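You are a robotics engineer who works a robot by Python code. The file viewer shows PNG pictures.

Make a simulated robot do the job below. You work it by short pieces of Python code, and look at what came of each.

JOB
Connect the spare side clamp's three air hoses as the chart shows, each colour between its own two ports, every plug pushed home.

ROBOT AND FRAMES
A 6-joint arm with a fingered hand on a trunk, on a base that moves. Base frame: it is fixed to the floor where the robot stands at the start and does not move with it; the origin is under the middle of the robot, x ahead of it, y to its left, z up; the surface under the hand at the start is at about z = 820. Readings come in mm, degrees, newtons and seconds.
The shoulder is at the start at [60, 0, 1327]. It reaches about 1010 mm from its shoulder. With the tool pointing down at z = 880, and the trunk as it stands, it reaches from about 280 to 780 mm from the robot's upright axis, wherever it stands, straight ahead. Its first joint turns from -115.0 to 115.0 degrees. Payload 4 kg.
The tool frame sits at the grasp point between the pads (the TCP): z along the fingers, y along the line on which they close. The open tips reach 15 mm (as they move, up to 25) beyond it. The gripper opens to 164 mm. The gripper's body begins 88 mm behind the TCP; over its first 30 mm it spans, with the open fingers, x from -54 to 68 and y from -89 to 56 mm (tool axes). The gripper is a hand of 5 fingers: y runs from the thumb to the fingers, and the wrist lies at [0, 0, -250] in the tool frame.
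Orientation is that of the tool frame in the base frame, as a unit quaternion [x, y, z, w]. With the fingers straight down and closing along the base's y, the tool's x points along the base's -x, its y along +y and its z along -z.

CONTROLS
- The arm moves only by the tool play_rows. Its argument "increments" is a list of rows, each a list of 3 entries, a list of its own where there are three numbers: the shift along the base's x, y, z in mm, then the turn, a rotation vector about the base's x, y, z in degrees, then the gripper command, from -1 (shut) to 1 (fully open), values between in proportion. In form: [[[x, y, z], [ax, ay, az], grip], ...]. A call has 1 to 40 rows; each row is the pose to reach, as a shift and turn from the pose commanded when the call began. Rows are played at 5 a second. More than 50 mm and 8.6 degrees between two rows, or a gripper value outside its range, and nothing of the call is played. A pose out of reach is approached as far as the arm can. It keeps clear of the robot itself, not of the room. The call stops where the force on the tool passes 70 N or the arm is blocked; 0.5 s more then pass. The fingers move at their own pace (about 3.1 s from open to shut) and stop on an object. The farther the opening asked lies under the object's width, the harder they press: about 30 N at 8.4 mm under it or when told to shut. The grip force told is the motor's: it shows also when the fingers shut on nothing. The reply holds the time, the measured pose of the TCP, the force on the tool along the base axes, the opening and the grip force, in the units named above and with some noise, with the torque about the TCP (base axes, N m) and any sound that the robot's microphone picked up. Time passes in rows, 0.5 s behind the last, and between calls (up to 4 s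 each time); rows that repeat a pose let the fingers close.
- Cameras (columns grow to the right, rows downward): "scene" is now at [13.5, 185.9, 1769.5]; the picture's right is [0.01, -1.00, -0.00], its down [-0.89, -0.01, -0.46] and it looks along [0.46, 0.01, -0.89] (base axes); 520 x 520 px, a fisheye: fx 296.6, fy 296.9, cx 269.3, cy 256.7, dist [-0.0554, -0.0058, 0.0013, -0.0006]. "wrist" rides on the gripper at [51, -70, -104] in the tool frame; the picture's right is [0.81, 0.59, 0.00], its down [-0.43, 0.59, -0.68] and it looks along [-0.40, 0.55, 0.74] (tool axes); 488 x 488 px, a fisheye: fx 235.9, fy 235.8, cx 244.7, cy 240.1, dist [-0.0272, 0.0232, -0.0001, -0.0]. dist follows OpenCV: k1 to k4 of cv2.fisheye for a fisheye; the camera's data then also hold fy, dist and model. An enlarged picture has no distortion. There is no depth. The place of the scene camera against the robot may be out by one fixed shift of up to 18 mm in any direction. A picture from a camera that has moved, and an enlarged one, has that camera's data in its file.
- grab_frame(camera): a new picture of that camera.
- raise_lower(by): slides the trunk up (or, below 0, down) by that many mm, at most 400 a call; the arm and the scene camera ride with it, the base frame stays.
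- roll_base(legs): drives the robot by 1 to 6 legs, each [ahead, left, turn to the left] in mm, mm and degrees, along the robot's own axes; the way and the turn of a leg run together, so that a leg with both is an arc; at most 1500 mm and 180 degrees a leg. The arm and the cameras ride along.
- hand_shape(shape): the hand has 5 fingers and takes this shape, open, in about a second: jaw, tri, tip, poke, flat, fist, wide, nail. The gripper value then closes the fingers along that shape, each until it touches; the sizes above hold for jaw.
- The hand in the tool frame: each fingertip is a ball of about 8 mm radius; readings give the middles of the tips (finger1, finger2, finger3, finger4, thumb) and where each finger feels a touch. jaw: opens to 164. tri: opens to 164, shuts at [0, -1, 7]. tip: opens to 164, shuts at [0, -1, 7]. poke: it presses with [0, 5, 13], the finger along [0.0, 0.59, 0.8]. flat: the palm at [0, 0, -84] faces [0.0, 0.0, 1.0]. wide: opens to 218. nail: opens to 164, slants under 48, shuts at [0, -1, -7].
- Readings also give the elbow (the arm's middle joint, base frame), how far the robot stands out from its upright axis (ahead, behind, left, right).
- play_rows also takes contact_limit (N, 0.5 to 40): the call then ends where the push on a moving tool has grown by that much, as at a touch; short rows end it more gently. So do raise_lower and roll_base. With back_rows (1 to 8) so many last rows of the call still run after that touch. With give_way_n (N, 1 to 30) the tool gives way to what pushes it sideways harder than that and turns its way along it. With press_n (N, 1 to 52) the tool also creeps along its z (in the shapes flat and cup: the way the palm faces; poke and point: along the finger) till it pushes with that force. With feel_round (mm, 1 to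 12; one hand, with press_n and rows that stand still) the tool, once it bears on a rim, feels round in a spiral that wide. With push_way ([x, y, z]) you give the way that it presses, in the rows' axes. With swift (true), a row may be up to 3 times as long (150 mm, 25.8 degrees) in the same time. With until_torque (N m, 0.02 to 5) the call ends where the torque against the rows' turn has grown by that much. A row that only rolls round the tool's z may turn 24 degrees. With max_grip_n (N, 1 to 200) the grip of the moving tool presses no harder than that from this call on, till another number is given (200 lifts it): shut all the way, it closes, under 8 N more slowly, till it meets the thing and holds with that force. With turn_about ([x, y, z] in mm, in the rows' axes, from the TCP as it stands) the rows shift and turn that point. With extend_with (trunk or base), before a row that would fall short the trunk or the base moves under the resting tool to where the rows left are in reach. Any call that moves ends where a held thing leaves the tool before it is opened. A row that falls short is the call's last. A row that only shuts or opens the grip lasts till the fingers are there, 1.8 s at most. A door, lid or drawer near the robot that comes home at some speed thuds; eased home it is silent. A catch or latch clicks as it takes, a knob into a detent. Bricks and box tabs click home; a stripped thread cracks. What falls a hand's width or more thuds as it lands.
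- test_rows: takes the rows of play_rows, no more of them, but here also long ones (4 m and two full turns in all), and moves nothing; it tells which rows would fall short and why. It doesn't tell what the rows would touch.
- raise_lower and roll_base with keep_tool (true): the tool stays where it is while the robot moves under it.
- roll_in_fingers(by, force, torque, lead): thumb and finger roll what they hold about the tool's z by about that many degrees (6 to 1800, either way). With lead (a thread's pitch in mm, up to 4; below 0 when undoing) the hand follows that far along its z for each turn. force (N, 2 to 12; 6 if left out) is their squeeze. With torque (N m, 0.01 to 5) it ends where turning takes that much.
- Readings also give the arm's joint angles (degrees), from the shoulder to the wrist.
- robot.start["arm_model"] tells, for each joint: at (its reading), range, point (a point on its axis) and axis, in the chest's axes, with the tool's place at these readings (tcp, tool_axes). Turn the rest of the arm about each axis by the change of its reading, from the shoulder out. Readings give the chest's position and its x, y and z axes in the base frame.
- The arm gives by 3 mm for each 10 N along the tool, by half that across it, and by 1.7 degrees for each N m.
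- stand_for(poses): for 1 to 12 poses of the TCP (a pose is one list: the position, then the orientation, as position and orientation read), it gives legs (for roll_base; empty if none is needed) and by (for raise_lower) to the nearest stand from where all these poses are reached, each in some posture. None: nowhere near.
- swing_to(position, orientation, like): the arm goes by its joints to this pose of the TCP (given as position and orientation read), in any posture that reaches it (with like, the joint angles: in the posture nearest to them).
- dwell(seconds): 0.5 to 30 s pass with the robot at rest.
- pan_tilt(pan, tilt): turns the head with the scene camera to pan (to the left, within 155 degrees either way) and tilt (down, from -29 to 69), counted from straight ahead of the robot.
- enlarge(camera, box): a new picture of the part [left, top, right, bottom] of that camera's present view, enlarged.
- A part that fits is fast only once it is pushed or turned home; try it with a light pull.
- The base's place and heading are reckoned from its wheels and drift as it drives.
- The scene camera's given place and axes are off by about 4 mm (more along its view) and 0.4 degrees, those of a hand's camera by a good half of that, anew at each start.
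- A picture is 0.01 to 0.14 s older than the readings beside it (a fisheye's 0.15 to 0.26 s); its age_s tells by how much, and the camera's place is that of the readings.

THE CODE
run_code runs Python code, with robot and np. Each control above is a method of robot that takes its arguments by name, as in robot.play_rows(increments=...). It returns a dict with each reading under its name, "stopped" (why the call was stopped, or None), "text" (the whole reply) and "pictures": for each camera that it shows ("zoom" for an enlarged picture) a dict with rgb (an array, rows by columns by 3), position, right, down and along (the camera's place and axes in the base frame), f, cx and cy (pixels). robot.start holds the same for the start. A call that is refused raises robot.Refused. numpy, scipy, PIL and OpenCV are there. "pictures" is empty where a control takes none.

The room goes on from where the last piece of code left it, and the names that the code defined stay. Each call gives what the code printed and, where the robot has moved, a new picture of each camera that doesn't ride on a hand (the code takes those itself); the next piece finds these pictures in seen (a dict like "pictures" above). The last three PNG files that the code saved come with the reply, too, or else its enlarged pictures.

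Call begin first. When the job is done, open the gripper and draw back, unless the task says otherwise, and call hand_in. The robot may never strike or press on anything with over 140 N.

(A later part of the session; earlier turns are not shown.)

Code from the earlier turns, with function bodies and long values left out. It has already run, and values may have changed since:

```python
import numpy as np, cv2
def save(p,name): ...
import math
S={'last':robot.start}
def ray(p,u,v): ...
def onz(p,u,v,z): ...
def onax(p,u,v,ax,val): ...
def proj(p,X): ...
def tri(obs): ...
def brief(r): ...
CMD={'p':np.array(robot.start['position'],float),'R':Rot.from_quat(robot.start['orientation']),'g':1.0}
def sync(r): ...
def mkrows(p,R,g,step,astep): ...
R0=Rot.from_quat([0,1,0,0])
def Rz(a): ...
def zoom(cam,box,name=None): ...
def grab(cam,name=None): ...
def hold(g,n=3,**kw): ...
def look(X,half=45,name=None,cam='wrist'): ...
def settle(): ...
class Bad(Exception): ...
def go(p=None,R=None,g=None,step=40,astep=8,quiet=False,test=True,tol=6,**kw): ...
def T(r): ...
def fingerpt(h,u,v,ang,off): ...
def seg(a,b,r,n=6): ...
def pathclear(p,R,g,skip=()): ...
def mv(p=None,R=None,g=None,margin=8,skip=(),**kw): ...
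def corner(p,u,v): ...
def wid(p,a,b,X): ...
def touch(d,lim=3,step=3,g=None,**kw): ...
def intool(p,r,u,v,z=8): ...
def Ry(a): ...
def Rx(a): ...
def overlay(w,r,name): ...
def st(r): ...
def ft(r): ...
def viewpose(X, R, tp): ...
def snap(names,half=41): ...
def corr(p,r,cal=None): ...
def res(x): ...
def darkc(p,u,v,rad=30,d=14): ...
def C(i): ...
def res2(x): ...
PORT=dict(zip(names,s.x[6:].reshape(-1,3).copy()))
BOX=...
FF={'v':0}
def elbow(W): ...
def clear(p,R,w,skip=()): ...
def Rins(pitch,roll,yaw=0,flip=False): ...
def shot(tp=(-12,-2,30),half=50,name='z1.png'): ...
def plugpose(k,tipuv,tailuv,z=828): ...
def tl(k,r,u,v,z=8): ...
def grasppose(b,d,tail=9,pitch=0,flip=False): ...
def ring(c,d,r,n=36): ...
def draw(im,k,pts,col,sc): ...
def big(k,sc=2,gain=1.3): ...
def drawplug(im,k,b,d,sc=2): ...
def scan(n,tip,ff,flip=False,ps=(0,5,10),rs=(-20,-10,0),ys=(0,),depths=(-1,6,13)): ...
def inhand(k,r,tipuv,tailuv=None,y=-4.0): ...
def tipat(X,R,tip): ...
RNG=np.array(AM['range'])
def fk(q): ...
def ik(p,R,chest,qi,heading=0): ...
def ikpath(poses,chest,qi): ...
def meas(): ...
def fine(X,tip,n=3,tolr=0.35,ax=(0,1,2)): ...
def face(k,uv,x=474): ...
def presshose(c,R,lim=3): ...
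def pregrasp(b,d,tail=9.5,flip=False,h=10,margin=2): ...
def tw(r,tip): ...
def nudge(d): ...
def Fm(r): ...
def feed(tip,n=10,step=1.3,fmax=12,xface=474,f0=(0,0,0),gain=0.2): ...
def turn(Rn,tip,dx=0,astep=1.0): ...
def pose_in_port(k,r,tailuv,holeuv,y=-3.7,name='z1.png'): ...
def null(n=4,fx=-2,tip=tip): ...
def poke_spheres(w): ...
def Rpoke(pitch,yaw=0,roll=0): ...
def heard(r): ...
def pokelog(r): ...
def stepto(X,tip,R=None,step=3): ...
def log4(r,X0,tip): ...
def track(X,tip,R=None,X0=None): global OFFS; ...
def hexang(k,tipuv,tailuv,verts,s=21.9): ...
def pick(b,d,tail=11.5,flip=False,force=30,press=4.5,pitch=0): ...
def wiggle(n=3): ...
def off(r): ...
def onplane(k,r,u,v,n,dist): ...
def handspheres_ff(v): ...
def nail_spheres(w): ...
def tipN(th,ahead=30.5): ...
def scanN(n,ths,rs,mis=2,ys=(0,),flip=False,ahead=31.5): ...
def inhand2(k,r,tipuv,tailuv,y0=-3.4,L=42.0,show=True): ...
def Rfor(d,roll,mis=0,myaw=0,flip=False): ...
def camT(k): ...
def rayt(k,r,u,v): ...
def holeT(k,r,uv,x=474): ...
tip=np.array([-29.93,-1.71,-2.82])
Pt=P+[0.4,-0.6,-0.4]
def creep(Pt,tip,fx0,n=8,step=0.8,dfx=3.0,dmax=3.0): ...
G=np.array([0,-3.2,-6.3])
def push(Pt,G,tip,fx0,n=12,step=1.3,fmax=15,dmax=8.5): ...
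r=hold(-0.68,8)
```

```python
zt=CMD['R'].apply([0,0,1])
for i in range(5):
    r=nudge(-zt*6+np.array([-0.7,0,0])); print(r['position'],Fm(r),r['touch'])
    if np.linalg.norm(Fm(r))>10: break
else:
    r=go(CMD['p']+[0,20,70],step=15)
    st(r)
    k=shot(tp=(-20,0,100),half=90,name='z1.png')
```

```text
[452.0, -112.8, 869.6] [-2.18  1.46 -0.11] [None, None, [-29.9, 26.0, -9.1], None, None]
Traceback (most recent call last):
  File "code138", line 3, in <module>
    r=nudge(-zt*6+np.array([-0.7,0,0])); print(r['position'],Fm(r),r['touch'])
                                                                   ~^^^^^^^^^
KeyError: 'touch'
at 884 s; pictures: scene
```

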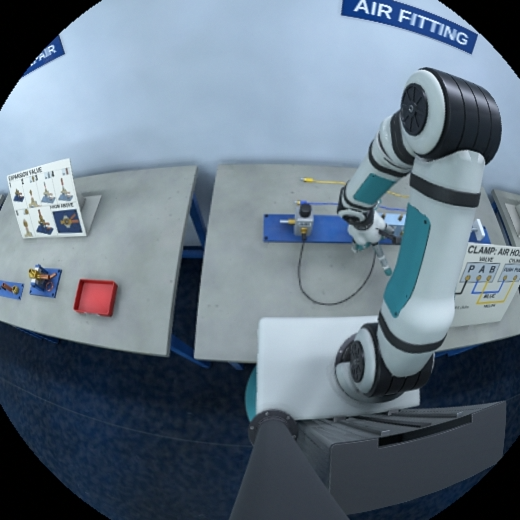

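```python
for i in range(3):
    r=nudge(-zt*7+np.array([-0.3,0,0])); print(r['position'],Fm(r),r.get('touch'))
    if np.linalg.norm(Fm(r))>10: break
else:
    r=go(CMD['p']+[0,20,80],step=15)
    st(r)
    z=look(np.array([470,-116,869.]),half=70,name='z1.png')
print(BOX)
```

```text
[450.7, -108.3, 880.7] [ 0.18 -0.04  0.5 ] None
[449.6, -105.2, 887.5] [ 0.21  0.14 -0.21] None
[449.6, -102.4, 892.6] [ 0.06 -0.02  0.44] None
t 887.4 pos [447.7, -82.4, 973.0] q [0.011, 0.964, -0.251, 0.083] F [0.4, 0.0, -1.0] T [-0.03, -0.01, 0.0] w 25.7 ff 0.1 stopped: None
time: 887.4 | position: [447.7, -82.4, 973.0] | orientation: [0.011, 0.964, -0.251, 0.083] | force: [0.4, 0.0, -1.0] | torque: [-0.03, -0.01, 0.0] | gripper_width: 25.7 | finger_force: 0.1 | shape: nail | fingertips: [[113.3, -36.9, -11.5], [12.1, 17.4, -7.1], [-12.4, 16.9, -6.8], [-113.5, -37.3, -11.0], [-0.9, -21.2, -6.1]] | 
{'table': [100, 800, -820, 392, 700, 821], 'plate': [463, 568, -615, 216, 810, 831], 'reg': [484, 532, 75, 123, 820, 912], 'sup': [497, 517, 123, 143, 860, 881], 'valve': [483.5, 525, -255, -87, 820, 912], 'm1': [497, 511, -150, -136, 900, 934], 'm2': [497, 511, -205, -191, 900, 934], 'sol': [487, 522, -303, -255, 850, 897], 'cap1': [484, 540, -410.5, -372, 820, 912], 'cap2': [484, 540, -511, -473, 820, 912], 'barrel': [490, 534, -473, -410, 845, 893], 'rodF': [487, 493, -473, -410, 900, 906], 'rodB': [531, 537, -473, -410, 900, 906], 'prod': [505, 519, -555, -511, 862, 878], 'pad': [478, 546, -575, -550, 835, 905], 'cbase': [170, 372, -630, -208, 810, 826], 'wall': [815, 900, -2000, 2000, 0, 3000], 'knob0': [490, 526, 92, 106, 900, 942], 'knob1': [495, 521, 86, 112, 900, 942], 'knob2': [501, 515, 81, 117, 900, 942], 'portAIR': [474, 484, np.float64(88.57003662516193), np.float64(108.57003662516193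), np.float64(859.0787451593023), np.float64(879.0787451593023)], 'portP': [474, 484, np.float64(-125.9792339180839), np.float64(-105.9792339180839), np.float64(860.0221682562934), np.float64(880.0221682562934)], 'portA': [474, 484, np.float64(-180.7482430236921), np.float64(-160.7482430236921), np.float64(859.9771532194429), np.float64(879.9771532194429)], 'portB': [474, 484, np.float64(-235.53438271500926), np.float64(-215.53438271500926), np.float64(860.0531813127815), np.float64(880.0531813127815)], 'portPUSH': [474, 484, np.float64(-401.39001251006897), np.float64(-381.39001251006897), np.float64(859.1955344486577), np.float64(879.1955344486577)], 'portPULL': [474, 484, np.float64(-502.0859816972552), np.float64(-482.0859816972552), np.float64(859.2887690497628), np.float64(879.2887690497628)], 'plugAIR': [444, 474, 91, 107, 861, 878], 'rod': [502, 512, 143, 168, 865.5, 875.5]}
at 887 s; pictures: scene, z1.png
```

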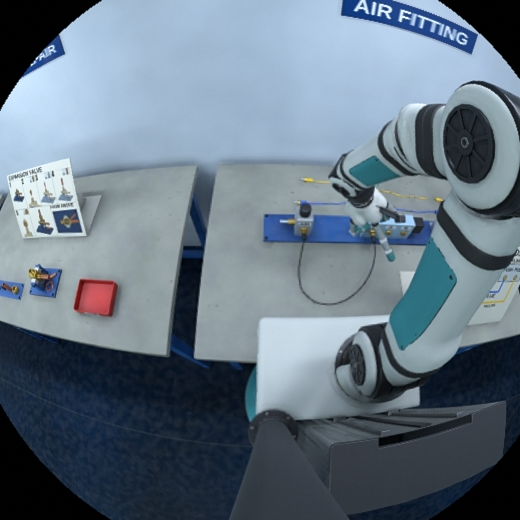

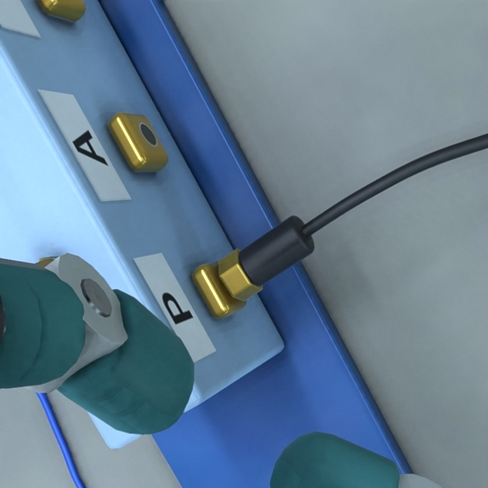

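```python
BOX['plugP']=[444,474,-124,-108,861,878]
def dvec(th,ps,flip=False):
    th=math.radians(th); ps=math.radians(ps)
    return np.array([(1 if flip else -1)*math.cos(ps)*math.cos(th),-math.sin(ps)*math.cos(th),math.sin(th)])
G0=np.array([0,-3.4,-7.0])
def scanY(n,pss,rs,th=0,mis=2,myaw=0,flip=False,ahead=30.5):
    old=FF['v']
    for ps in pss:
        for rl in rs:
            d=dvec(th,ps,flip); R=Rfor(d,rl,mis,myaw,flip); tp=G0+ahead*d; o=[]
            for ff,dd in ((0,-2),(15,-2),(15,7),(15,13)):
                FF['v']=ff; c=clear(PORT[n]+[dd,0,0]-R.apply(tp),R,13,('port'+n,))
                o.append('%3.0f %s/%s'%c[0]+(' (%.0f %s/%s)'%[q for q in c if q[2] not in('f4','f1')][0] if dd==13 else ''))
            print(n,'flip' if flip else 'norm','psi',ps,'roll',rl,' | '.join(o))
    FF['v']=old
scanY('A',(0,10,15,20,25),(0,10,20))
scanY('B',(10,15,20,25),(0,10,20))
scanY('PUSH',(0,10,15,20),(-10,0,10,20))
scanY('PULL',(0,10,15,20),(-10,0,10))
```

```text
A norm psi 0 roll 0  -9 valve/f4 | -17 valve/f4 | -11 valve/f4 | -13 valve/f3 (-13 valve/f3)
A norm psi 0 roll 10  -7 valve/f4 | -15 valve/f4 |  -9 valve/f4 | -14 valve/f3 (-14 valve/f3)
A norm psi 0 roll 20  -8 plugP/f3 | -15 valve/f4 | -10 portP/f3 | -14 valve/f3 (-14 valve/f3)
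A norm psi 10 roll 0  -7 valve/f4 | -15 valve/f4 |  -8 valve/f4 |  -5 valve/f4 (-1 portP/f3)
A norm psi 10 roll 10  -7 valve/f4 | -15 valve/f4 |  -8 valve/f4 |  -7 portP/f3 (-7 portP/f3)
A norm psi 10 roll 20 -11 plugP/f3 | -15 valve/f4 | -11 plugP/f3 | -11 portP/f3 (-11 portP/f3)
A norm psi 15 roll 0  -6 valve/f4 | -14 valve/f4 |  -8 valve/f4 |  -5 valve/f4 (-0 portP/f3)
A norm psi 15 roll 10  -6 valve/f4 | -14 valve/f4 |  -9 valve/f4 |  -6 plugP/f3 (-6 plugP/f3)
A norm psi 15 roll 20 -12 plugP/f3 | -14 valve/f4 | -12 plugP/f3 | -10 plugP/f3 (-10 plugP/f3)
A norm psi 20 roll 0  -7 valve/f4 | -15 valve/f4 |  -8 valve/f4 |  -5 valve/f4 (0 plugP/f3)
A norm psi 20 roll 10  -7 valve/f4 | -15 valve/f4 | -10 valve/f4 |  -7 plugP/f3 (-7 plugP/f3)
A norm psi 20 roll 20 -14 m1/f4 | -16 valve/f4 | -13 plugP/f3 | -13 plugP/f3 (-13 plugP/f3)
A norm psi 25 roll 0  -8 valve/f4 | -16 valve/f4 |  -9 valve/f4 |  -6 valve/f4 (-1 plugP/f3)
A norm psi 25 roll 10  -9 m1/f4 | -15 valve/f4 | -11 valve/f4 |  -9 m1/f4 (-8 plugP/f3)
A norm psi 25 roll 20 -13 plugP/f3 | -18 valve/f4 | -13 plugP/f3 | -13 plugP/f3 (-13 plugP/f3)
B norm psi 10 roll 0  -7 valve/f4 | -14 valve/f4 |  -8 valve/f4 |  -5 valve/f4 (-1 portA/f3)
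B norm psi 10 roll 10  -7 valve/f4 | -14 valve/f4 |  -8 valve/f4 |  -7 portA/f3 (-7 portA/f3)
B norm psi 10 roll 20  -7 valve/f4 | -14 valve/f4 |  -8 portA/f3 | -11 portA/f3 (-11 portA/f3)
B norm psi 15 roll 0  -6 valve/f4 | -14 valve/f4 |  -8 valve/f4 |  -4 valve/f4 (-0 portA/f3)
B norm psi 15 roll 10  -6 valve/f4 | -14 valve/f4 |  -8 valve/f4 |  -5 portA/f3 (-5 portA/f3)
B norm psi 15 roll 20  -9 m2/f4 | -14 valve/f4 | -10 valve/f4 |  -9 portA/f3 (-9 portA/f3)
B norm psi 20 roll 0  -6 valve/f4 | -14 valve/f4 |  -8 valve/f4 |  -5 valve/f4 (2 portA/f3)
B norm psi 20 roll 10  -7 valve/f4 | -14 valve/f4 | -10 valve/f4 |  -6 valve/f4 (-2 portA/f3)
B norm psi 20 roll 20 -14 m2/f4 | -16 valve/f4 | -12 m2/f4 |  -9 m2/f4 (-5 portA/f3)
B norm psi 25 roll 0  -7 valve/f4 | -15 valve/f4 |  -9 valve/f4 |  -6 valve/f4 (1 sol/th)
B norm psi 25 roll 10 -10 m2/f4 | -15 valve/f4 | -11 valve/f4 |  -9 m2/f4 (2 portA/f3)
B norm psi 25 roll 20 -12 m2/f4 | -17 valve/f4 | -12 m2/f4 | -10 m2/f4 (-0 portA/f3)
PUSH norm psi 0 roll -10  -8 barrel/f4 | -15 barrel/f4 | -13 barrel/f4 |  -8 barrel/f4 (29 cap2/th)
PUSH norm psi 0 roll 0  -7 rodB/f4 | -14 barrel/f4 | -11 barrel/f4 |  -8 cap1/f4 (32 sol/f3)
PUSH norm psi 0 roll 10 -10 rodB/f4 | -14 barrel/f4 | -12 cap1/f4 | -12 cap1/f4 (23 rodF/th)
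PUSH norm psi 0 roll 20 -11 cap1/f4 | -16 cap1/f4 | -16 cap1/f4 | -15 cap1/f4 (20 sol/f3)
PUSH norm psi 10 roll -10 -12 cap1/f4 | -18 cap1/f4 | -15 cap1/f4 | -14 cap1/f4 (14 rodF/th)
PUSH norm psi 10 roll 0 -15 cap1/f4 | -19 cap1/f4 | -19 cap1/f4 | -15 cap1/f4 (14 rodF/th)
PUSH norm psi 10 roll 10 -15 cap1/f4 | -23 cap1/f4 | -19 cap1/f4 | -15 cap1/f4 (14 rodF/th)
PUSH norm psi 10 roll 20 -15 cap1/f4 | -25 cap1/f4 | -19 cap1/f4 | -15 cap1/f4 (16 rodF/th)
PUSH norm psi 15 roll -10 -15 cap1/f4 | -22 cap1/f4 | -18 cap1/f4 | -15 cap1/f4 (10 rodF/th)
PUSH norm psi 15 roll 0 -15 cap1/f4 | -25 cap1/f4 | -18 cap1/f4 | -15 cap1/f4 (10 rodF/th)
PUSH norm psi 15 roll 10 -15 cap1/f4 | -25 cap1/f4 | -18 cap1/f4 | -15 cap1/f4 (10 rodF/th)
PUSH norm psi 15 roll 20 -16 cap1/f4 | -22 cap1/f4 | -18 cap1/f4 | -15 cap1/f4 (12 rodF/th)
PUSH norm psi 20 roll -10 -15 cap1/f4 | -25 cap1/f4 | -18 cap1/f4 | -15 cap1/f4 (6 rodF/th)
PUSH norm psi 20 roll 0 -15 cap1/f4 | -21 cap1/f4 | -18 cap1/f4 | -15 cap1/f4 (5 rodF/th)
PUSH norm psi 20 roll 10 -15 cap1/f4 | -19 cap1/f4 | -17 cap1/f4 | -15 cap1/f4 (6 rodF/th)
PUSH norm psi 20 roll 20 -11 cap1/f4 | -19 cap1/f4 | -14 cap1/f4 | -12 cap1/f4 (8 rodF/th)
PULL norm psi 0 roll -10   2 cap2/f4 |  -4 cap2/f4 |  -4 cap2/f4 |  -7 rodF/f3 (-7 rodF/f3)
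PULL norm psi 0 roll 0  -4 cap2/f4 |  -8 cap2/f4 |  -8 cap2/f4 |  -9 rodF/f3 (-9 rodF/f3)
PULL norm psi 0 roll 10  -9 cap2/f4 | -12 cap2/f4 | -12 cap2/f4 | -12 cap2/f4 (-9 rodF/f3)
PULL norm psi 10 roll -10 -12 cap2/f4 | -17 cap2/f4 | -15 cap2/f4 | -14 cap2/f4 (-0 rodF/f3)
PULL norm psi 10 roll 0 -15 cap2/f4 | -19 cap2/f4 | -18 cap2/f4 | -14 cap2/f4 (-1 rodF/f3)
PULL norm psi 10 roll 10 -15 cap2/f4 | -22 cap2/f4 | -18 cap2/f4 | -14 cap2/f4 (-0 rodF/f3)
PULL norm psi 15 roll -10 -15 cap2/f4 | -22 cap2/f4 | -18 cap2/f4 | -14 cap2/f4 (0 pad/th)
PULL norm psi 15 roll 0 -14 cap2/f4 | -24 cap2/f4 | -18 cap2/f4 | -14 cap2/f4 (3 pad/th)
PULL norm psi 15 roll 10 -14 cap2/f4 | -24 cap2/f4 | -18 cap2/f4 | -14 cap2/f4 (4 rodF/f3)
PULL norm psi 20 roll -10 -14 cap2/f4 | -24 cap2/f4 | -18 cap2/f4 | -14 cap2/f4 (-3 pad/th)
PULL norm psi 20 roll 0 -14 cap2/f4 | -21 cap2/f4 | -18 cap2/f4 | -14 cap2/f4 (2 pad/th)
PULL norm psi 20 roll 10 -15 cap2/f4 | -19 cap2/f4 | -16 cap2/f4 | -15 cap2/f4 (8 pad/th)
at 887 s; pictures: none, as the robot has not moved
```

```python
d=(np.array([-29.93,-1.71,-2.82])-np.array([0,-3.2,-6.3])); d/=np.linalg.norm(d); R=Rfor(d,29,3); tp=np.array([-29.93,-1.71,-2.82])
for ff,dd in ((0,-2),(15,-2),(15,7),(15,13)):
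    FF['v']=ff; print('P as done',clear(PORT['P']+[dd,0,0]-R.apply(tp),R,13,('portP','plugP'))[:2])
FF['v']=0
for ah in (26,30):
  for th in (0,5,10,15,20):
    print('ahead',ah,'th',th); scanY('A',(8,15),(0,),th=th,mis=3,ahead=ah)
print()
scanY('PUSH',(0,-5,-10),(-10,0,10),flip=True,mis=3)
scanY('PULL',(0,-5,-10),(-10,0),mis=3)
```

```text
P as done [(0.1, 'valve', 'f4'), (9.9, 'm1', 'f4')]
P as done [(-12.7, 'valve', 'f4'), (3.1, 'm1', 'f4')]
P as done [(-7.4, 'valve', 'f4'), (9.4, 'm1', 'f4')]
P as done [(-3.6, 'valve', 'f4'), (13.7, 'm1', 'f4')]
ahead 26 th 0
A norm psi 8 roll 0  -4 valve/f4 | -11 valve/f4 |  -7 valve/f4 | -10 valve/f3 (-10 valve/f3)
A norm psi 15 roll 0  -4 valve/f4 | -11 valve/f4 |  -6 valve/f4 |  -4 valve/f3 (-4 valve/f3)
ahead 26 th 5
A norm psi 8 roll 0  -3 valve/f4 | -12 valve/f4 |  -6 valve/f4 |  -7 valve/f3 (-7 valve/f3)
A norm psi 15 roll 0  -2 valve/f4 | -11 valve/f4 |  -5 valve/f4 |  -1 valve/f4 (-1 portP/f3)
ahead 26 th 10
A norm psi 8 roll 0  -0 valve/f4 | -12 valve/f4 |  -6 valve/f4 |  -4 valve/f3 (-4 valve/f3)
A norm psi 15 roll 0   1 valve/f4 | -11 valve/f4 |  -6 valve/f4 |  -1 valve/f4 (1 portP/f3)
ahead 26 th 15
A norm psi 8 roll 0  -1 m2/f4 | -10 valve/f4 |  -5 valve/f4 |  -1 valve/f3 (-1 valve/f3)
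A norm psi 15 roll 0   2 chart/arm |  -9 valve/f4 |  -5 valve/f4 |  -0 valve/f4 (2 portP/f3)
ahead 26 th 20
A norm psi 8 roll 0 -11 chart/arm | -11 chart/arm |  -5 table/f1 |  -5 table/f1 (-0 chart/arm)
A norm psi 15 roll 0 -15 chart/arm | -15 chart/arm |  -8 chart/arm |  -5 table/f1 (-3 chart/arm)
ahead 30 th 0
A norm psi 8 roll 0  -8 valve/f4 | -15 valve/f4 |  -9 valve/f4 |  -6 valve/f3 (-6 valve/f3)
A norm psi 15 roll 0  -7 valve/f4 | -14 valve/f4 |  -8 valve/f4 |  -5 valve/f4 (-1 portP/f3)
ahead 30 th 5
A norm psi 8 roll 0  -5 valve/f4 | -14 valve/f4 | -10 valve/f4 |  -5 valve/f4 (1 portP/f3)
A norm psi 15 roll 0  -5 valve/f4 | -14 valve/f4 |  -9 valve/f4 |  -4 valve/f4 (1 portP/f3)
ahead 30 th 10
A norm psi 8 roll 0  -3 valve/f4 | -13 valve/f4 |  -8 valve/f4 |  -4 valve/f4 (2 portP/f3)
A norm psi 15 roll 0  -2 valve/f4 | -12 valve/f4 |  -8 valve/f4 |  -4 valve/f4 (2 plugP/f3)
ahead 30 th 15
A norm psi 8 roll 0  -1 m2/f4 | -12 valve/f4 |  -7 valve/f4 |  -4 valve/f4 (3 portP/f3)
A norm psi 15 roll 0  -1 chart/arm | -12 valve/f4 |  -6 valve/f4 |  -3 valve/f4 (3 plugP/f3)
ahead 30 th 20
A norm psi 8 roll 0 -13 chart/arm | -13 chart/arm |  -8 chart/arm |  -6 table/f1 (-3 chart/arm)
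A norm psi 15 roll 0 -18 chart/arm | -18 chart/arm | -11 chart/arm |  -7 chart/arm (-7 chart/arm)

PUSH flip psi 0 roll -10  -9 cap1/f1 | -12 cap1/f1 | -12 cap1/f1 | -12 cap1/f1 (-8 rodF/f2)
PUSH flip psi 0 roll 0  -4 cap1/f1 |  -8 cap1/f1 |  -8 cap1/f1 |  -9 rodF/f2 (-9 rodF/f2)
PUSH flip psi 0 roll 10   2 cap1/f1 |  -4 cap1/f1 |  -4 cap1/f1 |  -7 rodF/f2 (-7 rodF/f2)
PUSH flip psi -5 roll -10  -3 cap1/f1 |  -8 cap1/f1 |  -8 cap1/f1 | -11 rodF/f2 (-11 rodF/f2)
PUSH flip psi -5 roll 0   2 cap1/f1 |  -2 cap1/f1 |  -7 rodF/f2 | -10 rodF/f2 (-10 rodF/f2)
PUSH flip psi -5 roll 10   2 rodF/f2 |   2 rodF/f2 |  -6 rodF/f2 | -10 rodF/f2 (-10 rodF/f2)
PUSH flip psi -10 roll -10  -1 rodF/f2 |  -2 cap1/f1 |  -9 rodF/f2 | -11 barrel/f2 (-11 barrel/f2)
PUSH flip psi -10 roll 0  -2 rodF/f2 |  -2 rodF/f2 | -10 rodF/f2 |  -8 rodF/f2 (-8 rodF/f2)
PUSH flip psi -10 roll 10  -1 rodF/f2 |  -1 rodF/f2 |  -8 rodF/f2 | -10 rodF/f2 (-10 rodF/f2)
PULL norm psi 0 roll -10   2 cap2/f4 |  -4 cap2/f4 |  -4 cap2/f4 |  -7 rodF/f3 (-7 rodF/f3)
PULL norm psi 0 roll 0  -4 cap2/f4 |  -8 cap2/f4 |  -8 cap2/f4 |  -9 rodF/f3 (-9 rodF/f3)
PULL norm psi -5 roll -10   2 rodF/f3 |  -4 prod/f4 |  -6 rodF/f3 | -10 rodF/f3 (-10 rodF/f3)
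PULL norm psi -5 roll 0   2 rodF/f3 |  -3 prod/f4 |  -8 rodF/f3 | -10 rodF/f3 (-10 rodF/f3)
PULL norm psi -10 roll -10  -2 pad/f4 |  -7 prod/f4 |  -8 rodF/f3 |  -9 rodF/f3 (-9 rodF/f3)
PULL norm psi -10 roll 0  -2 rodF/f3 |  -6 prod/f4 | -10 rodF/f3 |  -8 barrel/f3 (-8 barrel/f3)
at 887 s; pictures: none, as the robot has not moved
```

```python
FF['v']=0
dN=dvec(0,18); Rg=Rz(90)*Rfor(dN,0,0)
print(Rg.as_matrix().round(2))
q=S['last']['joint_angles'] if 'joint_angles' in S['last'] else None
print(S['last'].keys())
r=mv([470,-40,1040],R0,g=-0.62,step=30)
print(ikpath([([520,20,1040],Rz(45)*R0),([610,80,1000],Rg),([612,82,900],Rg),([612,82,820],Rg)],r['chest_position'],r['joint_angles']))
```

```text
[[ 0.31 -0.95  0.  ]
 [-0.95 -0.31  0.  ]
 [-0.    0.   -1.  ]]
dict_keys(['stopped', 'text', 'time', 'position', 'orientation', 'force', 'torque', 'gripper_width', 'finger_force', 'shape', 'fingertips', 'joint angles', 'elbow', "joints allow a turn about the tool's z of", 'trunk travel left (down, up)', 'robot x, y, heading', 'stands out', 'chest position', 'chest axes', 'head pan, tilt', 'stops so far', 'pictures'])
clr (68.9, 'valve', 'f3', np.float64(0.1)) t 888.6 pos [466.6, -41.6, 1039.2] q [-0.003, 1.0, 0.001, -0.001] F [0.1, -0.6, 0.0] T [-0.02, -0.01, 0.0] w 30.6 ff 0.1 stopped: None
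Traceback (most recent call last):
  File "code142", line 7, in <module>
    print(ikpath([([520,20,1040],Rz(45)*R0),([610,80,1000],Rg),([612,82,900],Rg),([612,82,820],Rg)],r['chest_position'],r['joint_angles']))
                                                                                                    ~^^^^^^^^^^^^^^^^^^
KeyError: 'chest_position'
at 889 s; pictures: scene
```

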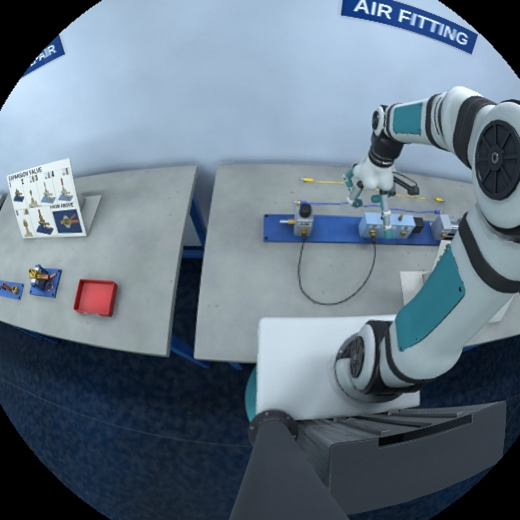

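```python
r=S['last']; print(r['joint angles'],r['chest position'],r["joints allow a turn about the tool's z of"])
for o in ikpath([([520,20,1040],Rz(45)*R0),([610,80,1000],Rg),([612,82,900],Rg),([612,82,820],Rg)],r['chest position'],r['joint angles']): print(o)
print(RNG)
z=zoom('scene',[280,150,460,330],'z1.png')
```

```text
[6.1, 4.8, 0.0, 123.8, 0.1, 51.4, -96.4] [1.9, 2.1, 1163.2] [270.0, -70.0]
(array([  -2.,   12.,    0.,  115.,    0.,   53., -133.]), 28, np.float64(0.0))
(array([  -8.,   29.,    0.,   97.,    0.,   54., -190.]), -18, np.float64(0.0))
(array([  -8.,   38.,    0.,   98.,    0.,   44., -190.]), -18, np.float64(0.0))
(array([  -8.,   48.,    0.,   96.,    0.,   36., -190.]), -18, np.float64(0.0))
[[-112.  112.]
 [ -18.  155.]
 [   0.    0.]
 [   2.  147.]
 [-164.  164.]
 [ -81.   81.]
 [-172.  172.]]
at 889 s; pictures: z1.png
```

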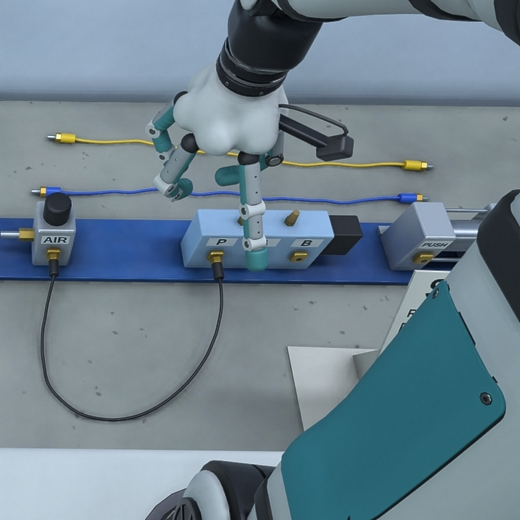

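```python
r=mv([540,60,1040],R0,step=30)
for a in (-80,-160,-235):
    r=mv(None,Rz(a)*R0,astep=8); print(r['joint angles'])
r=mv([612,70,990],Rz(-250)*R0,step=25); print(r['joint angles'],r["joints allow a turn about the tool's z of"])
z=look(np.array([612,82,828.]),half=60,name='z1.png'); k=corr(z,S['last'])
p=grab('wrist'); 
from PIL import Image
Image.fromarray(p['rgb']).resize((976,976)).save('z2.png')
```

```text
clr (98.1, 'knob1', 'f2', np.float64(1.0)) t 890.0 pos [541.8, 57.1, 1039.4] q [-0.002, 1.0, -0.001, 0.0] F [0.7, 0.5, -1.0] T [-0.01, 0.0, -0.02] w 30.6 ff 0.2 stopped: None
clr (98.1, 'knob1', 'f2', np.float64(0.04)) t 892.5 pos [539.2, 59.8, 1038.2] q [0.642, 0.767, -0.002, -0.001] F [-0.8, 0.7, 0.3] T [0.02, -0.02, -0.03] w 30.6 ff 0.0 stopped: None
[-7.0, 15.4, 0.0, 110.0, -0.2, 54.8, -3.0]
clr (98.1, 'knob1', 'th', np.float64(0.78)) t 895.0 pos [540.4, 57.8, 1040.0] q [0.984, 0.178, -0.002, 0.0] F [0.4, 0.1, -0.1] T [-0.01, -0.02, -0.05] w 30.6 ff 0.0 stopped: None
[-6.7, 15.3, 0.0, 110.0, 0.1, 54.8, 76.2]
clr (98.5, 'knob0', 'th', np.float64(0.04)) t 897.3 pos [540.1, 58.2, 1039.9] q [0.889, -0.458, -0.002, -0.001] F [-0.2, -0.4, 0.2] T [0.01, -0.02, -0.01] w 30.6 ff 0.1 stopped: None
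[-6.6, 15.2, 0.0, 110.1, 0.3, 54.6, 151.2]
clr (69.7, 'knob0', 'f3', np.float64(1.0)) t 898.7 pos [613.1, 70.1, 989.0] q [0.821, -0.571, -0.001, 0.002] F [0.2, 1.3, 0.6] T [0.0, 0.0, 0.02] w 30.6 ff 0.1 stopped: None
[-7.0, 29.8, 0.0, 96.8, 0.0, 53.5, 166.8] [0.0, -340.0]
at 899 s; pictures: scene, z1.png, z2.png
```

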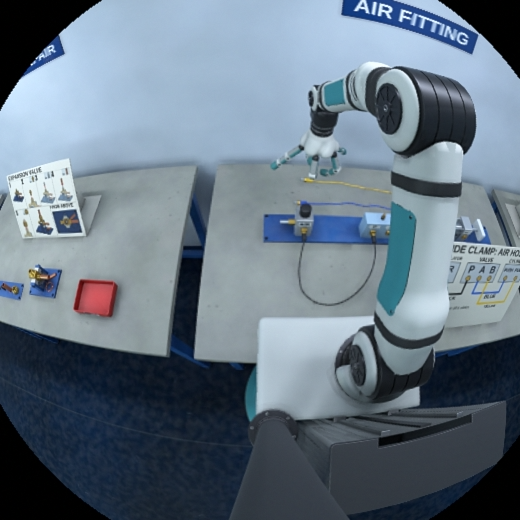

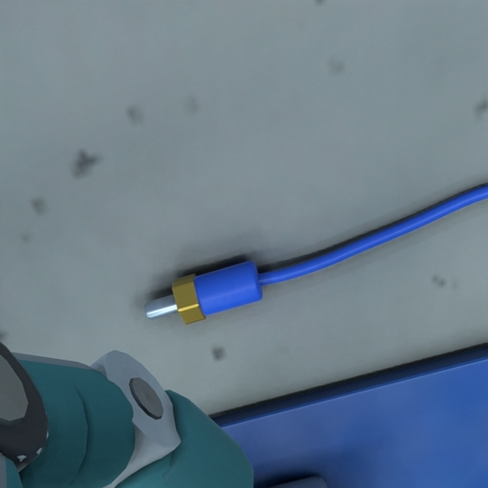

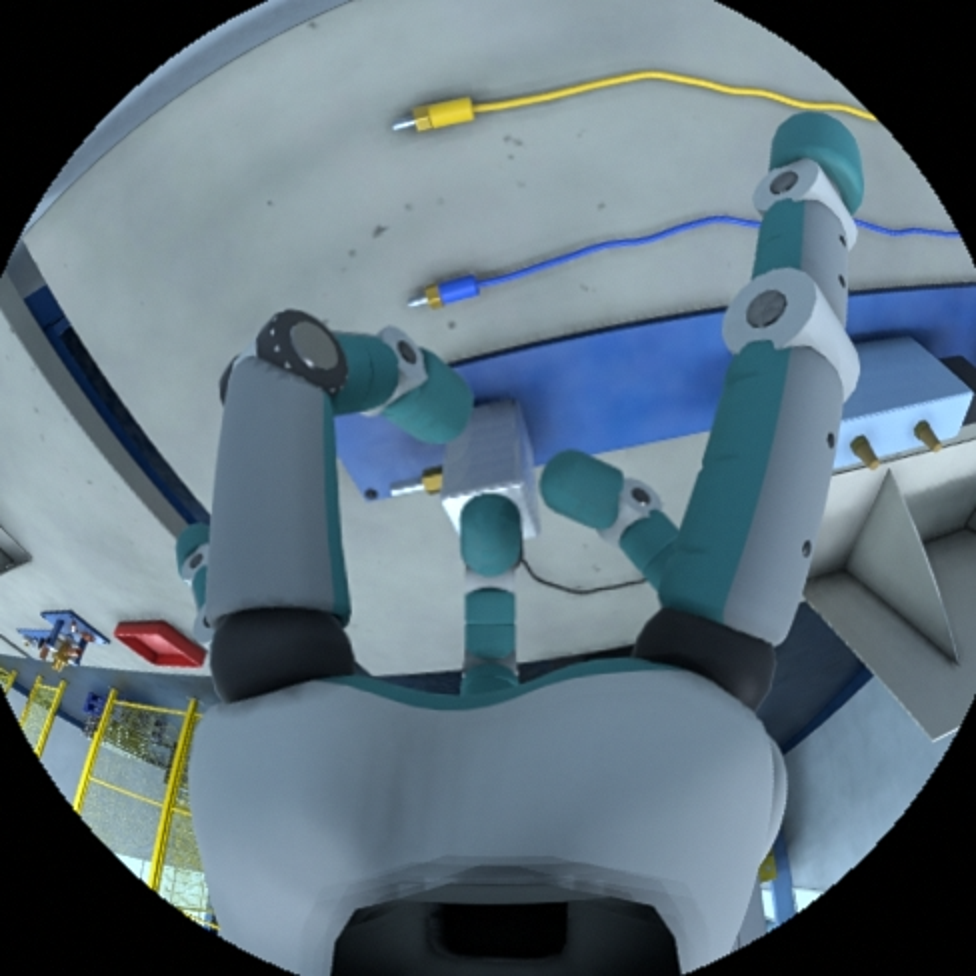

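```python
b,d=plugpose(k,(146,311),(259,280))
def grasp2(b,d,psi,tail=12.5,flip=False):
    yaw=math.degrees(math.atan2(d[1],d[0])); R=Rz(yaw)*Rfor(dvec(0,psi,flip),0,0,0,flip)
    c=b+d*tail; p=c-R.apply([0,-3.0,0]); p[2]=819.5; return p,R
yaw=math.degrees(math.atan2(d[1],d[0])); psi=111-yaw; print('psi',psi)
pg,Rg=grasp2(b,d,psi); print(pg)
r=hold(-0.62,3,max_grip_n=5)
for h in (22,0): print(clear(pg+[0,0,h],Rg,31,('table',))[:3])
r=mv([pg[0],pg[1],900],Rg,step=20); r=mv([pg[0],pg[1],842],Rg,step=12,skip=('table',)); print(r['joint angles'])
k=shot((-10,-5,14),half=50)
```

```text
tip [615.   123.02 828.  ] tail [614.66  79.88 828.  ] len 43.1 dir 89.6
psi 21.44740665880569
[611.96  91.3  819.5 ]
[(12.1, 'reg', 'f3'), (16.6, 'plate', 'f3'), (22.1, 'knob0', 'f3')]
[(-3.9, 'plate', 'f3'), (12.1, 'reg', 'f3'), (28.1, 'knob0', 'f3')]
clr (18.1, 'knob0', 'f3', np.float64(1.0)) t 900.9 pos [612.1, 91.1, 900.2] q [0.826, -0.564, 0.002, 0.002] F [0.7, 0.4, 0.1] T [0.02, 0.01, 0.03] w 30.6 ff 0.1 stopped: None
clr (12.1, 'reg', 'f3', np.float64(0.57)) t 902.3 pos [614.1, 91.3, 841.3] q [0.826, -0.564, 0.001, 0.002] F [1.0, 0.3, 1.3] T [0.04, 0.03, 0.0] w 30.6 ff 0.0 stopped: None
[-9.2, 44.9, 0.0, 96.7, -0.3, 38.3, 168.2]
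at 903 s; pictures: scene, z1.png
```

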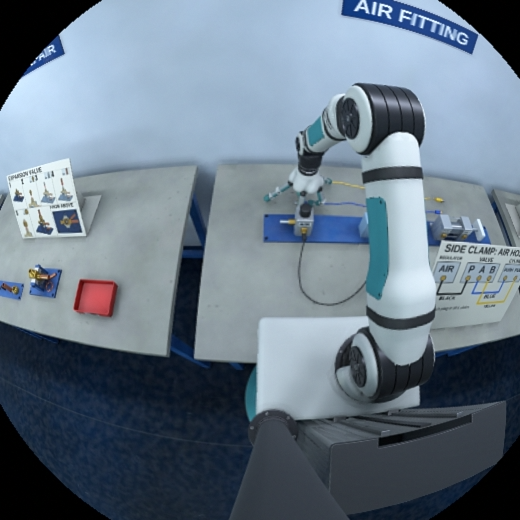

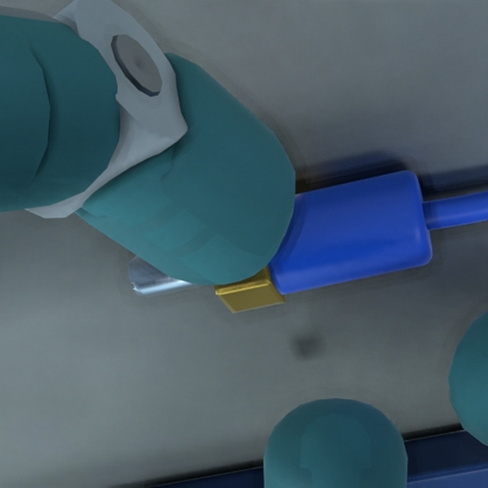

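```python
def scanP(n,ths,rs,mis=3,myaw=2,flip=False,ahead=29.5,ps=0):
    old=FF['v']
    for th in ths:
        for rl in rs:
            d=dvec(th,ps,flip); R=Rfor(d,rl,mis,myaw,flip); tp=G0+ahead*d; o=[]
            for ff,dd in ((0,-2),(15,7),(15,13)):
                FF['v']=ff; c=clear(PORT[n]+[dd,0,0]-R.apply(tp),R,13,('port'+n,))
                sp=[q for q in c if q[2] in(('f1',) if flip else ('f4',))][0]; ot=[q for q in c if q[2] not in (('f1',) if flip else ('f4',))][0]
                o.append('%3.0f %s/%s, '%sp+'%3.0f %s/%s'%ot)
            print(n,'th',th,'roll',rl,' | '.join(o))
    FF['v']=old
scanP('A',(8,12,16),(0,7,14))
print('B without A'); scanP('B',(8,12,16),(0,7,14,20))
BOX['plugA']=[444,474,-178.5,-163,861,878]
print('B with A'); scanP('B',(8,12,16),(0,7,14,20))
del BOX['plugA']
```

```text
A th 8 roll 0  -8 m2/f4,   7 plugP/f3 | -10 valve/f4,   5 portP/f3 |  -5 m2/f4,  -7 valve/f3
A th 8 roll 7  -3 valve/f4,   2 plugP/f3 |  -8 valve/f4,  -0 portP/f3 |   2 m2/f4,  -7 valve/f3
A th 8 roll 14  -2 valve/f4,  -2 plugP/f3 |  -7 valve/f4,  -4 portP/f3 |   8 m2/f4,  -8 valve/f3
A th 12 roll 0 -10 m2/f4,   7 plugP/f3 |  -9 valve/f4,   3 cbase/f1 |  -6 m2/f4,   4 cbase/f1
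A th 12 roll 7  -2 m2/f4,   3 plugP/f3 |  -8 valve/f4,   1 portP/f3 |   1 m2/f4,  -5 valve/f3
A th 12 roll 14   1 valve/f4,  -2 plugP/f3 |  -7 valve/f4,  -3 portP/f3 |   8 m2/f4,  -5 valve/f3
A th 16 roll 0 -10 m2/f4,  -0 chart/arm |  -9 valve/f4,  -1 table/f1 |  -7 m2/f4,  -1 table/f1
A th 16 roll 7  -3 m2/f4,   4 plugP/f3 |  -6 valve/f4,  -1 cbase/f1 |  -3 valve/f4,   1 cbase/f1
A th 16 roll 14   4 m2/f4,  -1 plugP/f3 |  -6 valve/f4,  -1 plugP/f3 |  -2 valve/f4,  -4 portP/f3
B without A
B th 8 roll 0  -4 valve/f4,   9 portA/f3 |  -9 valve/f4,   5 portA/f3 |   8 sol/f4,  -8 valve/f3
B th 8 roll 7  -3 valve/f4,   5 portA/f3 |  -8 valve/f4,  -0 portA/f3 |  11 sol/f4,  -8 valve/f3
B th 8 roll 14  -1 valve/f4,   2 portA/f3 |  -7 valve/f4,  -4 portA/f3 |  11 m2/f4,  -8 valve/f3
B th 8 roll 20  -0 valve/f4,   0 portA/f3 |  -7 valve/f4,  -8 portA/f3 |   4 m2/f4,  -9 portA/f3
B th 12 roll 0  -2 valve/f4,   3 chart/arm |  -9 valve/f4,  -0 cbase/f1 |  -5 valve/f4,   1 cbase/f1
B th 12 roll 7  -0 valve/f4,   3 chart/arm |  -8 valve/f4,   1 portA/f3 |  12 sol/f4,  -5 valve/f3
B th 12 roll 14   2 valve/f4,   5 portA/f3 |  -6 valve/f4,  -3 portA/f3 |  12 m2/f4,  -5 valve/f3
B th 12 roll 20   3 valve/f4,   3 portA/f3 |  -6 valve/f4,  -6 portA/f3 |   5 m2/f4,  -7 portA/f3
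B th 16 roll 0   1 valve/f4, -14 chart/arm |  -8 valve/f4,  -6 cbase/f1 |  -4 valve/f4,  -1 cbase/f1
B th 16 roll 7   3 valve/f4, -14 chart/arm |  -6 valve/f4,  -5 chart/arm |  -3 valve/f4,   0 chart/arm
B th 16 roll 14   5 valve/f4,  -0 chart/arm |  -5 valve/f4,  -1 portA/f3 |  13 m2/f4,  -4 portA/f3
B th 16 roll 20   6 valve/f4,   5 portA/f3 |  -5 valve/f4,  -4 portA/f3 |   6 m2/f4,  -6 portA/f3
B with A
B th 8 roll 0  -4 valve/f4,   7 plugA/f3 |  -9 valve/f4,   5 portA/f3 |   8 sol/f4,  -8 valve/f3
B th 8 roll 7  -3 valve/f4,   2 plugA/f3 |  -8 valve/f4,  -0 portA/f3 |  11 sol/f4,  -8 valve/f3
B th 8 roll 14  -1 valve/f4,  -2 plugA/f3 |  -7 valve/f4,  -4 portA/f3 |  11 m2/f4,  -8 valve/f3
B th 8 roll 20  -0 valve/f4,  -7 plugA/f3 |  -7 valve/f4,  -8 portA/f3 |   4 m2/f4,  -9 portA/f3
B th 12 roll 0  -2 valve/f4,   3 chart/arm |  -9 valve/f4,  -0 cbase/f1 |  -5 valve/f4,   1 cbase/f1
B th 12 roll 7  -0 valve/f4,   3 chart/arm |  -8 valve/f4,   1 portA/f3 |  12 sol/f4,  -5 valve/f3
B th 12 roll 14   2 valve/f4,  -1 plugA/f3 |  -6 valve/f4,  -3 portA/f3 |  12 m2/f4,  -5 valve/f3
B th 12 roll 20   3 valve/f4,  -6 plugA/f3 |  -6 valve/f4,  -6 portA/f3 |   5 m2/f4,  -7 portA/f3
B th 16 roll 0   1 valve/f4, -14 chart/arm |  -8 valve/f4,  -6 cbase/f1 |  -4 valve/f4,  -1 cbase/f1
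B th 16 roll 7   3 valve/f4, -14 chart/arm |  -6 valve/f4,  -5 chart/arm |  -3 valve/f4,   0 chart/arm
B th 16 roll 14   5 valve/f4,  -1 plugA/f3 |  -5 valve/f4,  -1 portA/f3 |  13 m2/f4,  -4 portA/f3
B th 16 roll 20   6 valve/f4,  -4 plugA/f3 |  -5 valve/f4,  -4 plugA/f3 |   6 m2/f4,  -6 portA/f3
at 903 s; pictures: none, as the robot has not moved
```

```python
b,d=plugpose(k,(132,276),(424,216))
b=np.array([614.7,79.9,828]); d=np.array([0.0078,1,0.]); d/=np.linalg.norm(d)
r=mv([612,80,900],step=15,skip=('table',)); r=mv([600,70,1000],step=25)
for a in (-170,-90,-10,70):
    r=mv(None,Rz(a)*R0,astep=8,quiet=True); print(r['joint angles'])
pg,Rg=grasp2(b,d,0,tail=12.0); print(pg)
r=mv([pg[0],pg[1],900],Rg,step=20); print(r['joint angles'])
for h in (22,0): print(clear(pg+[0,0,h],Rg,31,('table',))[:3])
r=mv([pg[0],pg[1],842],Rg,step=12,skip=('table',)); print(r['joint angles'])
k=shot((-10,-3,14),half=50)
```

```text
tip [616.09 121.3  828.  ] tail [615.83  78.67 828.  ] len 42.6 dir 89.7
clr (12.1, 'reg', 'f3', np.float64(0.14)) t 904.0 pos [612.6, 78.2, 898.6] q [0.826, -0.564, 0.002, 0.001] F [-0.2, -0.1, -0.3] T [0.0, -0.04, 0.02] w 30.6 ff 0.0 stopped: None
clr (17.8, 'knob0', 'f3', np.float64(0.08)) t 905.5 pos [603.1, 69.3, 1000.6] q [0.826, -0.564, 0.002, 0.001] F [-0.4, -1.0, 0.0] T [-0.02, 0.03, -0.01] w 30.6 ff 0.1 stopped: None
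[-7.0, 27.3, 0.0, 99.0, -0.1, 53.9, 86.5]
[-7.0, 27.1, 0.0, 99.2, 0.3, 53.7, 6.5]
[-7.1, 27.0, 0.0, 99.6, 0.0, 53.4, -73.3]
[-7.0, 27.1, 0.0, 99.2, 0.3, 53.8, -153.7]
[611.79  91.92 819.5 ]
clr (32.4, 'reg', 'f3', np.float64(1.0)) t 917.3 pos [613.6, 89.9, 899.2] q [0.707, -0.707, 0.001, -0.001] F [0.0, 0.0, 1.0] T [0.0, -0.03, 0.01] w 30.6 ff 0.1 stopped: None
[-9.0, 38.5, 0.0, 97.6, 0.1, 43.8, -171.0]
[(18.6, 'plate', 'f2'), (22.2, 'reg', 'f3'), (34.5, 'knob0', 'palm')]
[(1.4, 'plate', 'f2'), (22.2, 'reg', 'f3'), (28.7, 'knob0', 'palm')]
clr (19.1, 'plate', 'f2', np.float64(1.0)) t 918.7 pos [611.7, 90.9, 842.0] q [0.707, -0.707, 0.001, -0.001] F [0.6, -0.3, -0.1] T [0.01, 0.02, 0.05] w 30.6 ff 0.1 stopped: None
[-9.1, 44.7, 0.0, 96.9, 0.1, 38.3, -170.9]
at 919 s; pictures: scene, z1.png
```

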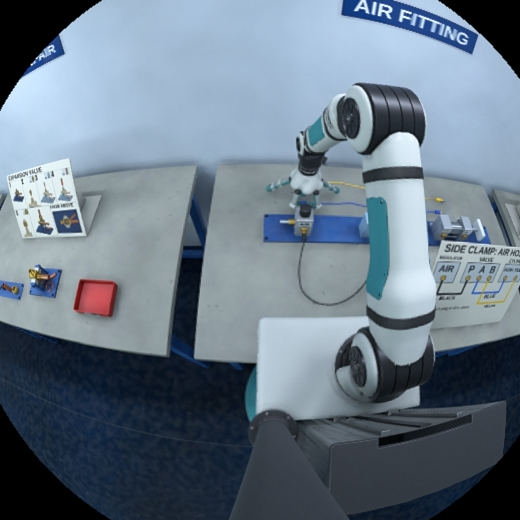

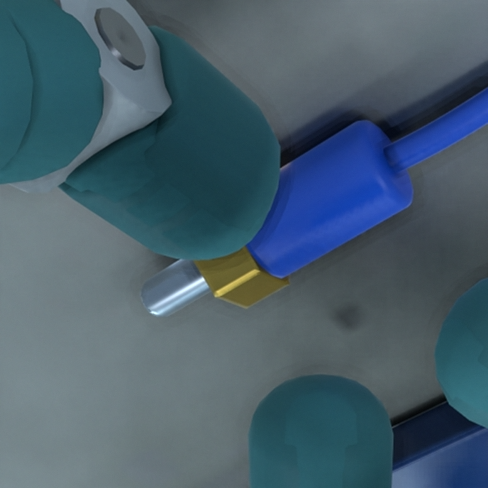

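```python
b,d=plugpose(k,(148,302),(390,160))
def nailpick(b,d,tail=11.7,flip=False,force=15):
    pg,Rg=grasp2(b,d,0,tail=tail,flip=flip)
    r=go([pg[0],pg[1],829],Rg,step=7,quiet=True)
    for i in range(4):
        e=pg[:2]-np.array(r['position'][:2]); print('xy err',e,Fm(r) if 'mean force' in r['text'] else r['force'])
        if np.linalg.norm(e)<0.6: break
        r=nudge([e[0]*0.8,e[1]*0.8,0])
    r=touch([0,0,-12],lim=2.5,step=0.8)
    r=hold(-0.62,3,press_n=3); sync(r); print('on table',r['position'],pg)
    r=hold(-1,9,max_grip_n=5,press_n=3); sync(r); CMD['R']=Rg; st(r)
    r=go(CMD['p']+[0,0,8],step=4,quiet=True); r=hold(-1,3,max_grip_n=force); FF['v']=force
    r=go(CMD['p']+[0,0,16],step=8,quiet=True)
    k=shot((12 if flip else -12,-3,-7)); st(S['last']); return k
k=nailpick(b,d)
```

```text
tip [616.74 120.23 828.  ] tail [616.7  77.9 828. ] len 42.3 dir 89.9
xy err [-0.29  1.4 ] [0.0, 0.8, 0.5]
xy err [-0.49  0.2 ] [ 0.15  0.35 -0.06]
t 923.6 pos [615.1, 90.2, 820.2] q [0.71, -0.704, -0.001, 0.001] F [0.0, 0.0, 0.4] T [0.01, 0.0, 0.02] w 31.1 ff 0.0 stopped: stopped in row 12: the force on the tool changed by as much as was asked; the commanded pose now lies on the row's line, as far along as the tool got
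on table [615.2, 90.1, 819.9] [613.71  89.6  819.5 ]
time: 926.6 | position: [614.8, 90.6, 820.4] | orientation: [0.71, -0.704, 0.001, -0.002] | force: [-0.3, -0.4, 5.7] | mean force: [-0.1, 0.06, 3.17] | torque: [0.09, -0.2, 0.02] | gripper_width: 13.3 | finger_force: 4.7 | shape: nail | fingertips: [[107.1, -34.3, -4.4], [7.5, 12.4, -6.8], [-7.9, 12.2, -7.8], [-106.6, -35.1, -5.7], [-0.6, -13.8, -8.3]] | touch: [[106.8, -33.3, 1.0], [8.3, 6.2, -6.3], [-9.9, 5.6, -6.8], [-107.3, -35.2, 1.3], [-0.2, -8.0, -7.4]] | 
time: 929.7 | position: [614.0, 90.8, 842.4] | orientation: [0.71, -0.704, -0.001, 0.002] | force: [0.8, 0.0, 0.2] | mean force: [-0.3, -0.19, -0.76] | torque: [0.0, 0.0, 0.02] | gripper_width: 12.3 | finger_force: 14.9 | shape: nail | fingertips: [[91.7, -30.3, 4.4], [8.6, 11.0, -8.3], [-6.6, 11.5, -8.1], [-91.3, -29.2, 4.7], [-0.1, -12.7, -8.1]] | touch: [-, [8.2, 6.1, -7.8], [-6.8, 5.3, -7.2], -, [0.8, -8.3, -7.4]] | 
at 930 s; pictures: scene, z1.png
```

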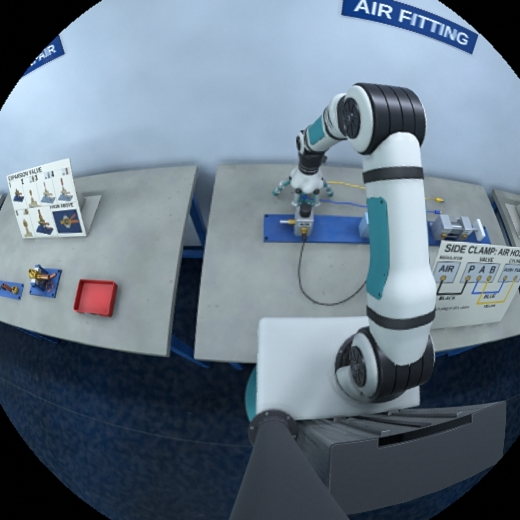

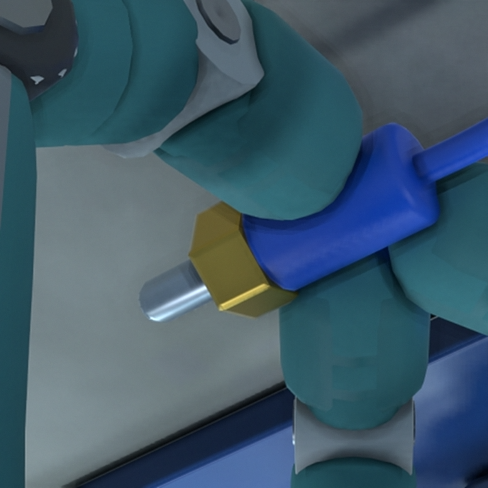

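```python
tipB,dB=inhand2(k,S['shot'][1],(150,304),(412,166))
r=hold(-1,2,max_grip_n=18)
r=go([620,90,950],step=10); r=go([625,120,1060],Rz(70)*R0,step=12,astep=3)
r=robot.raise_lower(by=150); S['last']=r; Rk=CMD['R']; sync(r); CMD['R']=Rk; st(r)
```

```text
tip [-31.05  -3.4   -6.22] tail [10.94 -3.4  -7.12] nosedown 1.2 yaw(+y) -0.0
t 932.8 pos [620.8, 88.7, 948.1] q [0.71, -0.704, -0.001, 0.001] F [-0.1, 0.0, -0.7] T [0.02, 0.03, -0.01] w 11.9 ff 18.1 stopped: None
t 935.3 pos [626.0, 121.1, 1059.1] q [-0.577, 0.817, -0.001, -0.001] F [0.3, 0.0, -0.9] T [0.03, 0.01, 0.02] w 11.8 ff 17.2 stopped: None
time: 937.8 | position: [625.5, 120.8, 1209.0] | orientation: [-0.577, 0.817, -0.001, -0.001] | force: [-0.1, -1.1, -0.2] | torque: [0.02, -0.01, 0.05] | gripper_width: 11.8 | finger_force: 18.3 | shape: nail | fingertips: [[88.9, -29.3, 6.0], [9.1, 10.2, -8.7], [-6.9, 9.5, -7.9], [-88.3, -28.8, 4.8], [-0.1, -12.7, -8.1]] | touch: [-, [8.3, 5.2, -7.2], [-8.2, 5.3, -6.4], -, [-0.4, -8.0, -8.5]] |
at 938 s; pictures: scene
```

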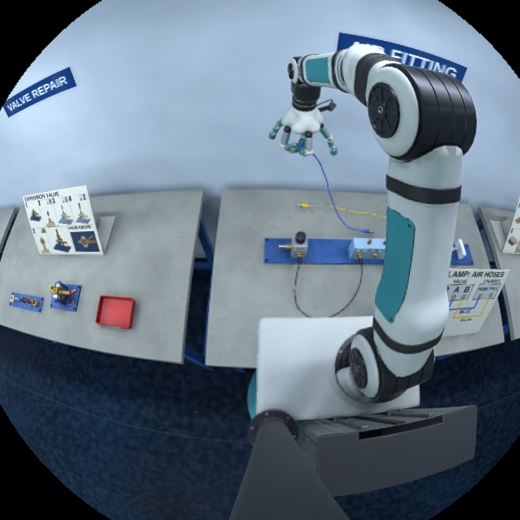

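```python
r=go([625,250,1240],Rz(50)*R0,step=14,astep=3)
r=robot.raise_lower(by=140); S['last']=r; Rk=CMD['R']; sync(r); CMD['R']=Rk; print(r['position'],r['gripper_width'],r['joint angles'])
r=go([610,260,1400],step=10); r=hold(-1,8)
z=look(np.array([610,260,950.]),half=70,name='z1.png',cam='scene')
k=shot((-12,-3,-7),name='z2.png'); st(S['last'])
```

```text
t 941.4 pos [621.8, 249.4, 1240.8] q [-0.426, 0.905, 0.002, 0.0] F [-0.8, -0.5, -1.1] T [0.0, -0.03, 0.01] w 11.8 ff 17.9 stopped: None
[620.8, 251.4, 1380.2] 11.6 [-23.7, 31.5, 0.0, 78.5, 0.3, 69.9, -116.8]
t 945.2 pos [610.1, 259.6, 1399.7] q [-0.426, 0.905, 0.002, 0.0] F [-0.8, -0.1, 0.2] T [0.02, -0.01, 0.0] w 11.6 ff 17.9 stopped: None
time: 949.1 | position: [610.7, 257.0, 1401.9] | orientation: [-0.426, 0.905, 0.002, 0.0] | force: [0.6, 1.1, -0.7] | mean force: [-0.08, -0.23, -0.49] | torque: [-0.01, -0.02, -0.01] | gripper_width: 11.5 | finger_force: 18.1 | shape: nail | fingertips: [[88.9, -29.3, 6.0], [9.1, 10.2, -8.7], [-8.2, 9.5, -8.3], [-88.3, -28.8, 4.8], [-0.1, -12.7, -8.1]] | touch: [-, [8.2, 4.4, -7.4], [-9.0, 4.4, -7.4], -, [0.1, -8.3, -6.8]] |
at 950 s; pictures: scene, z1.png, z2.png
```

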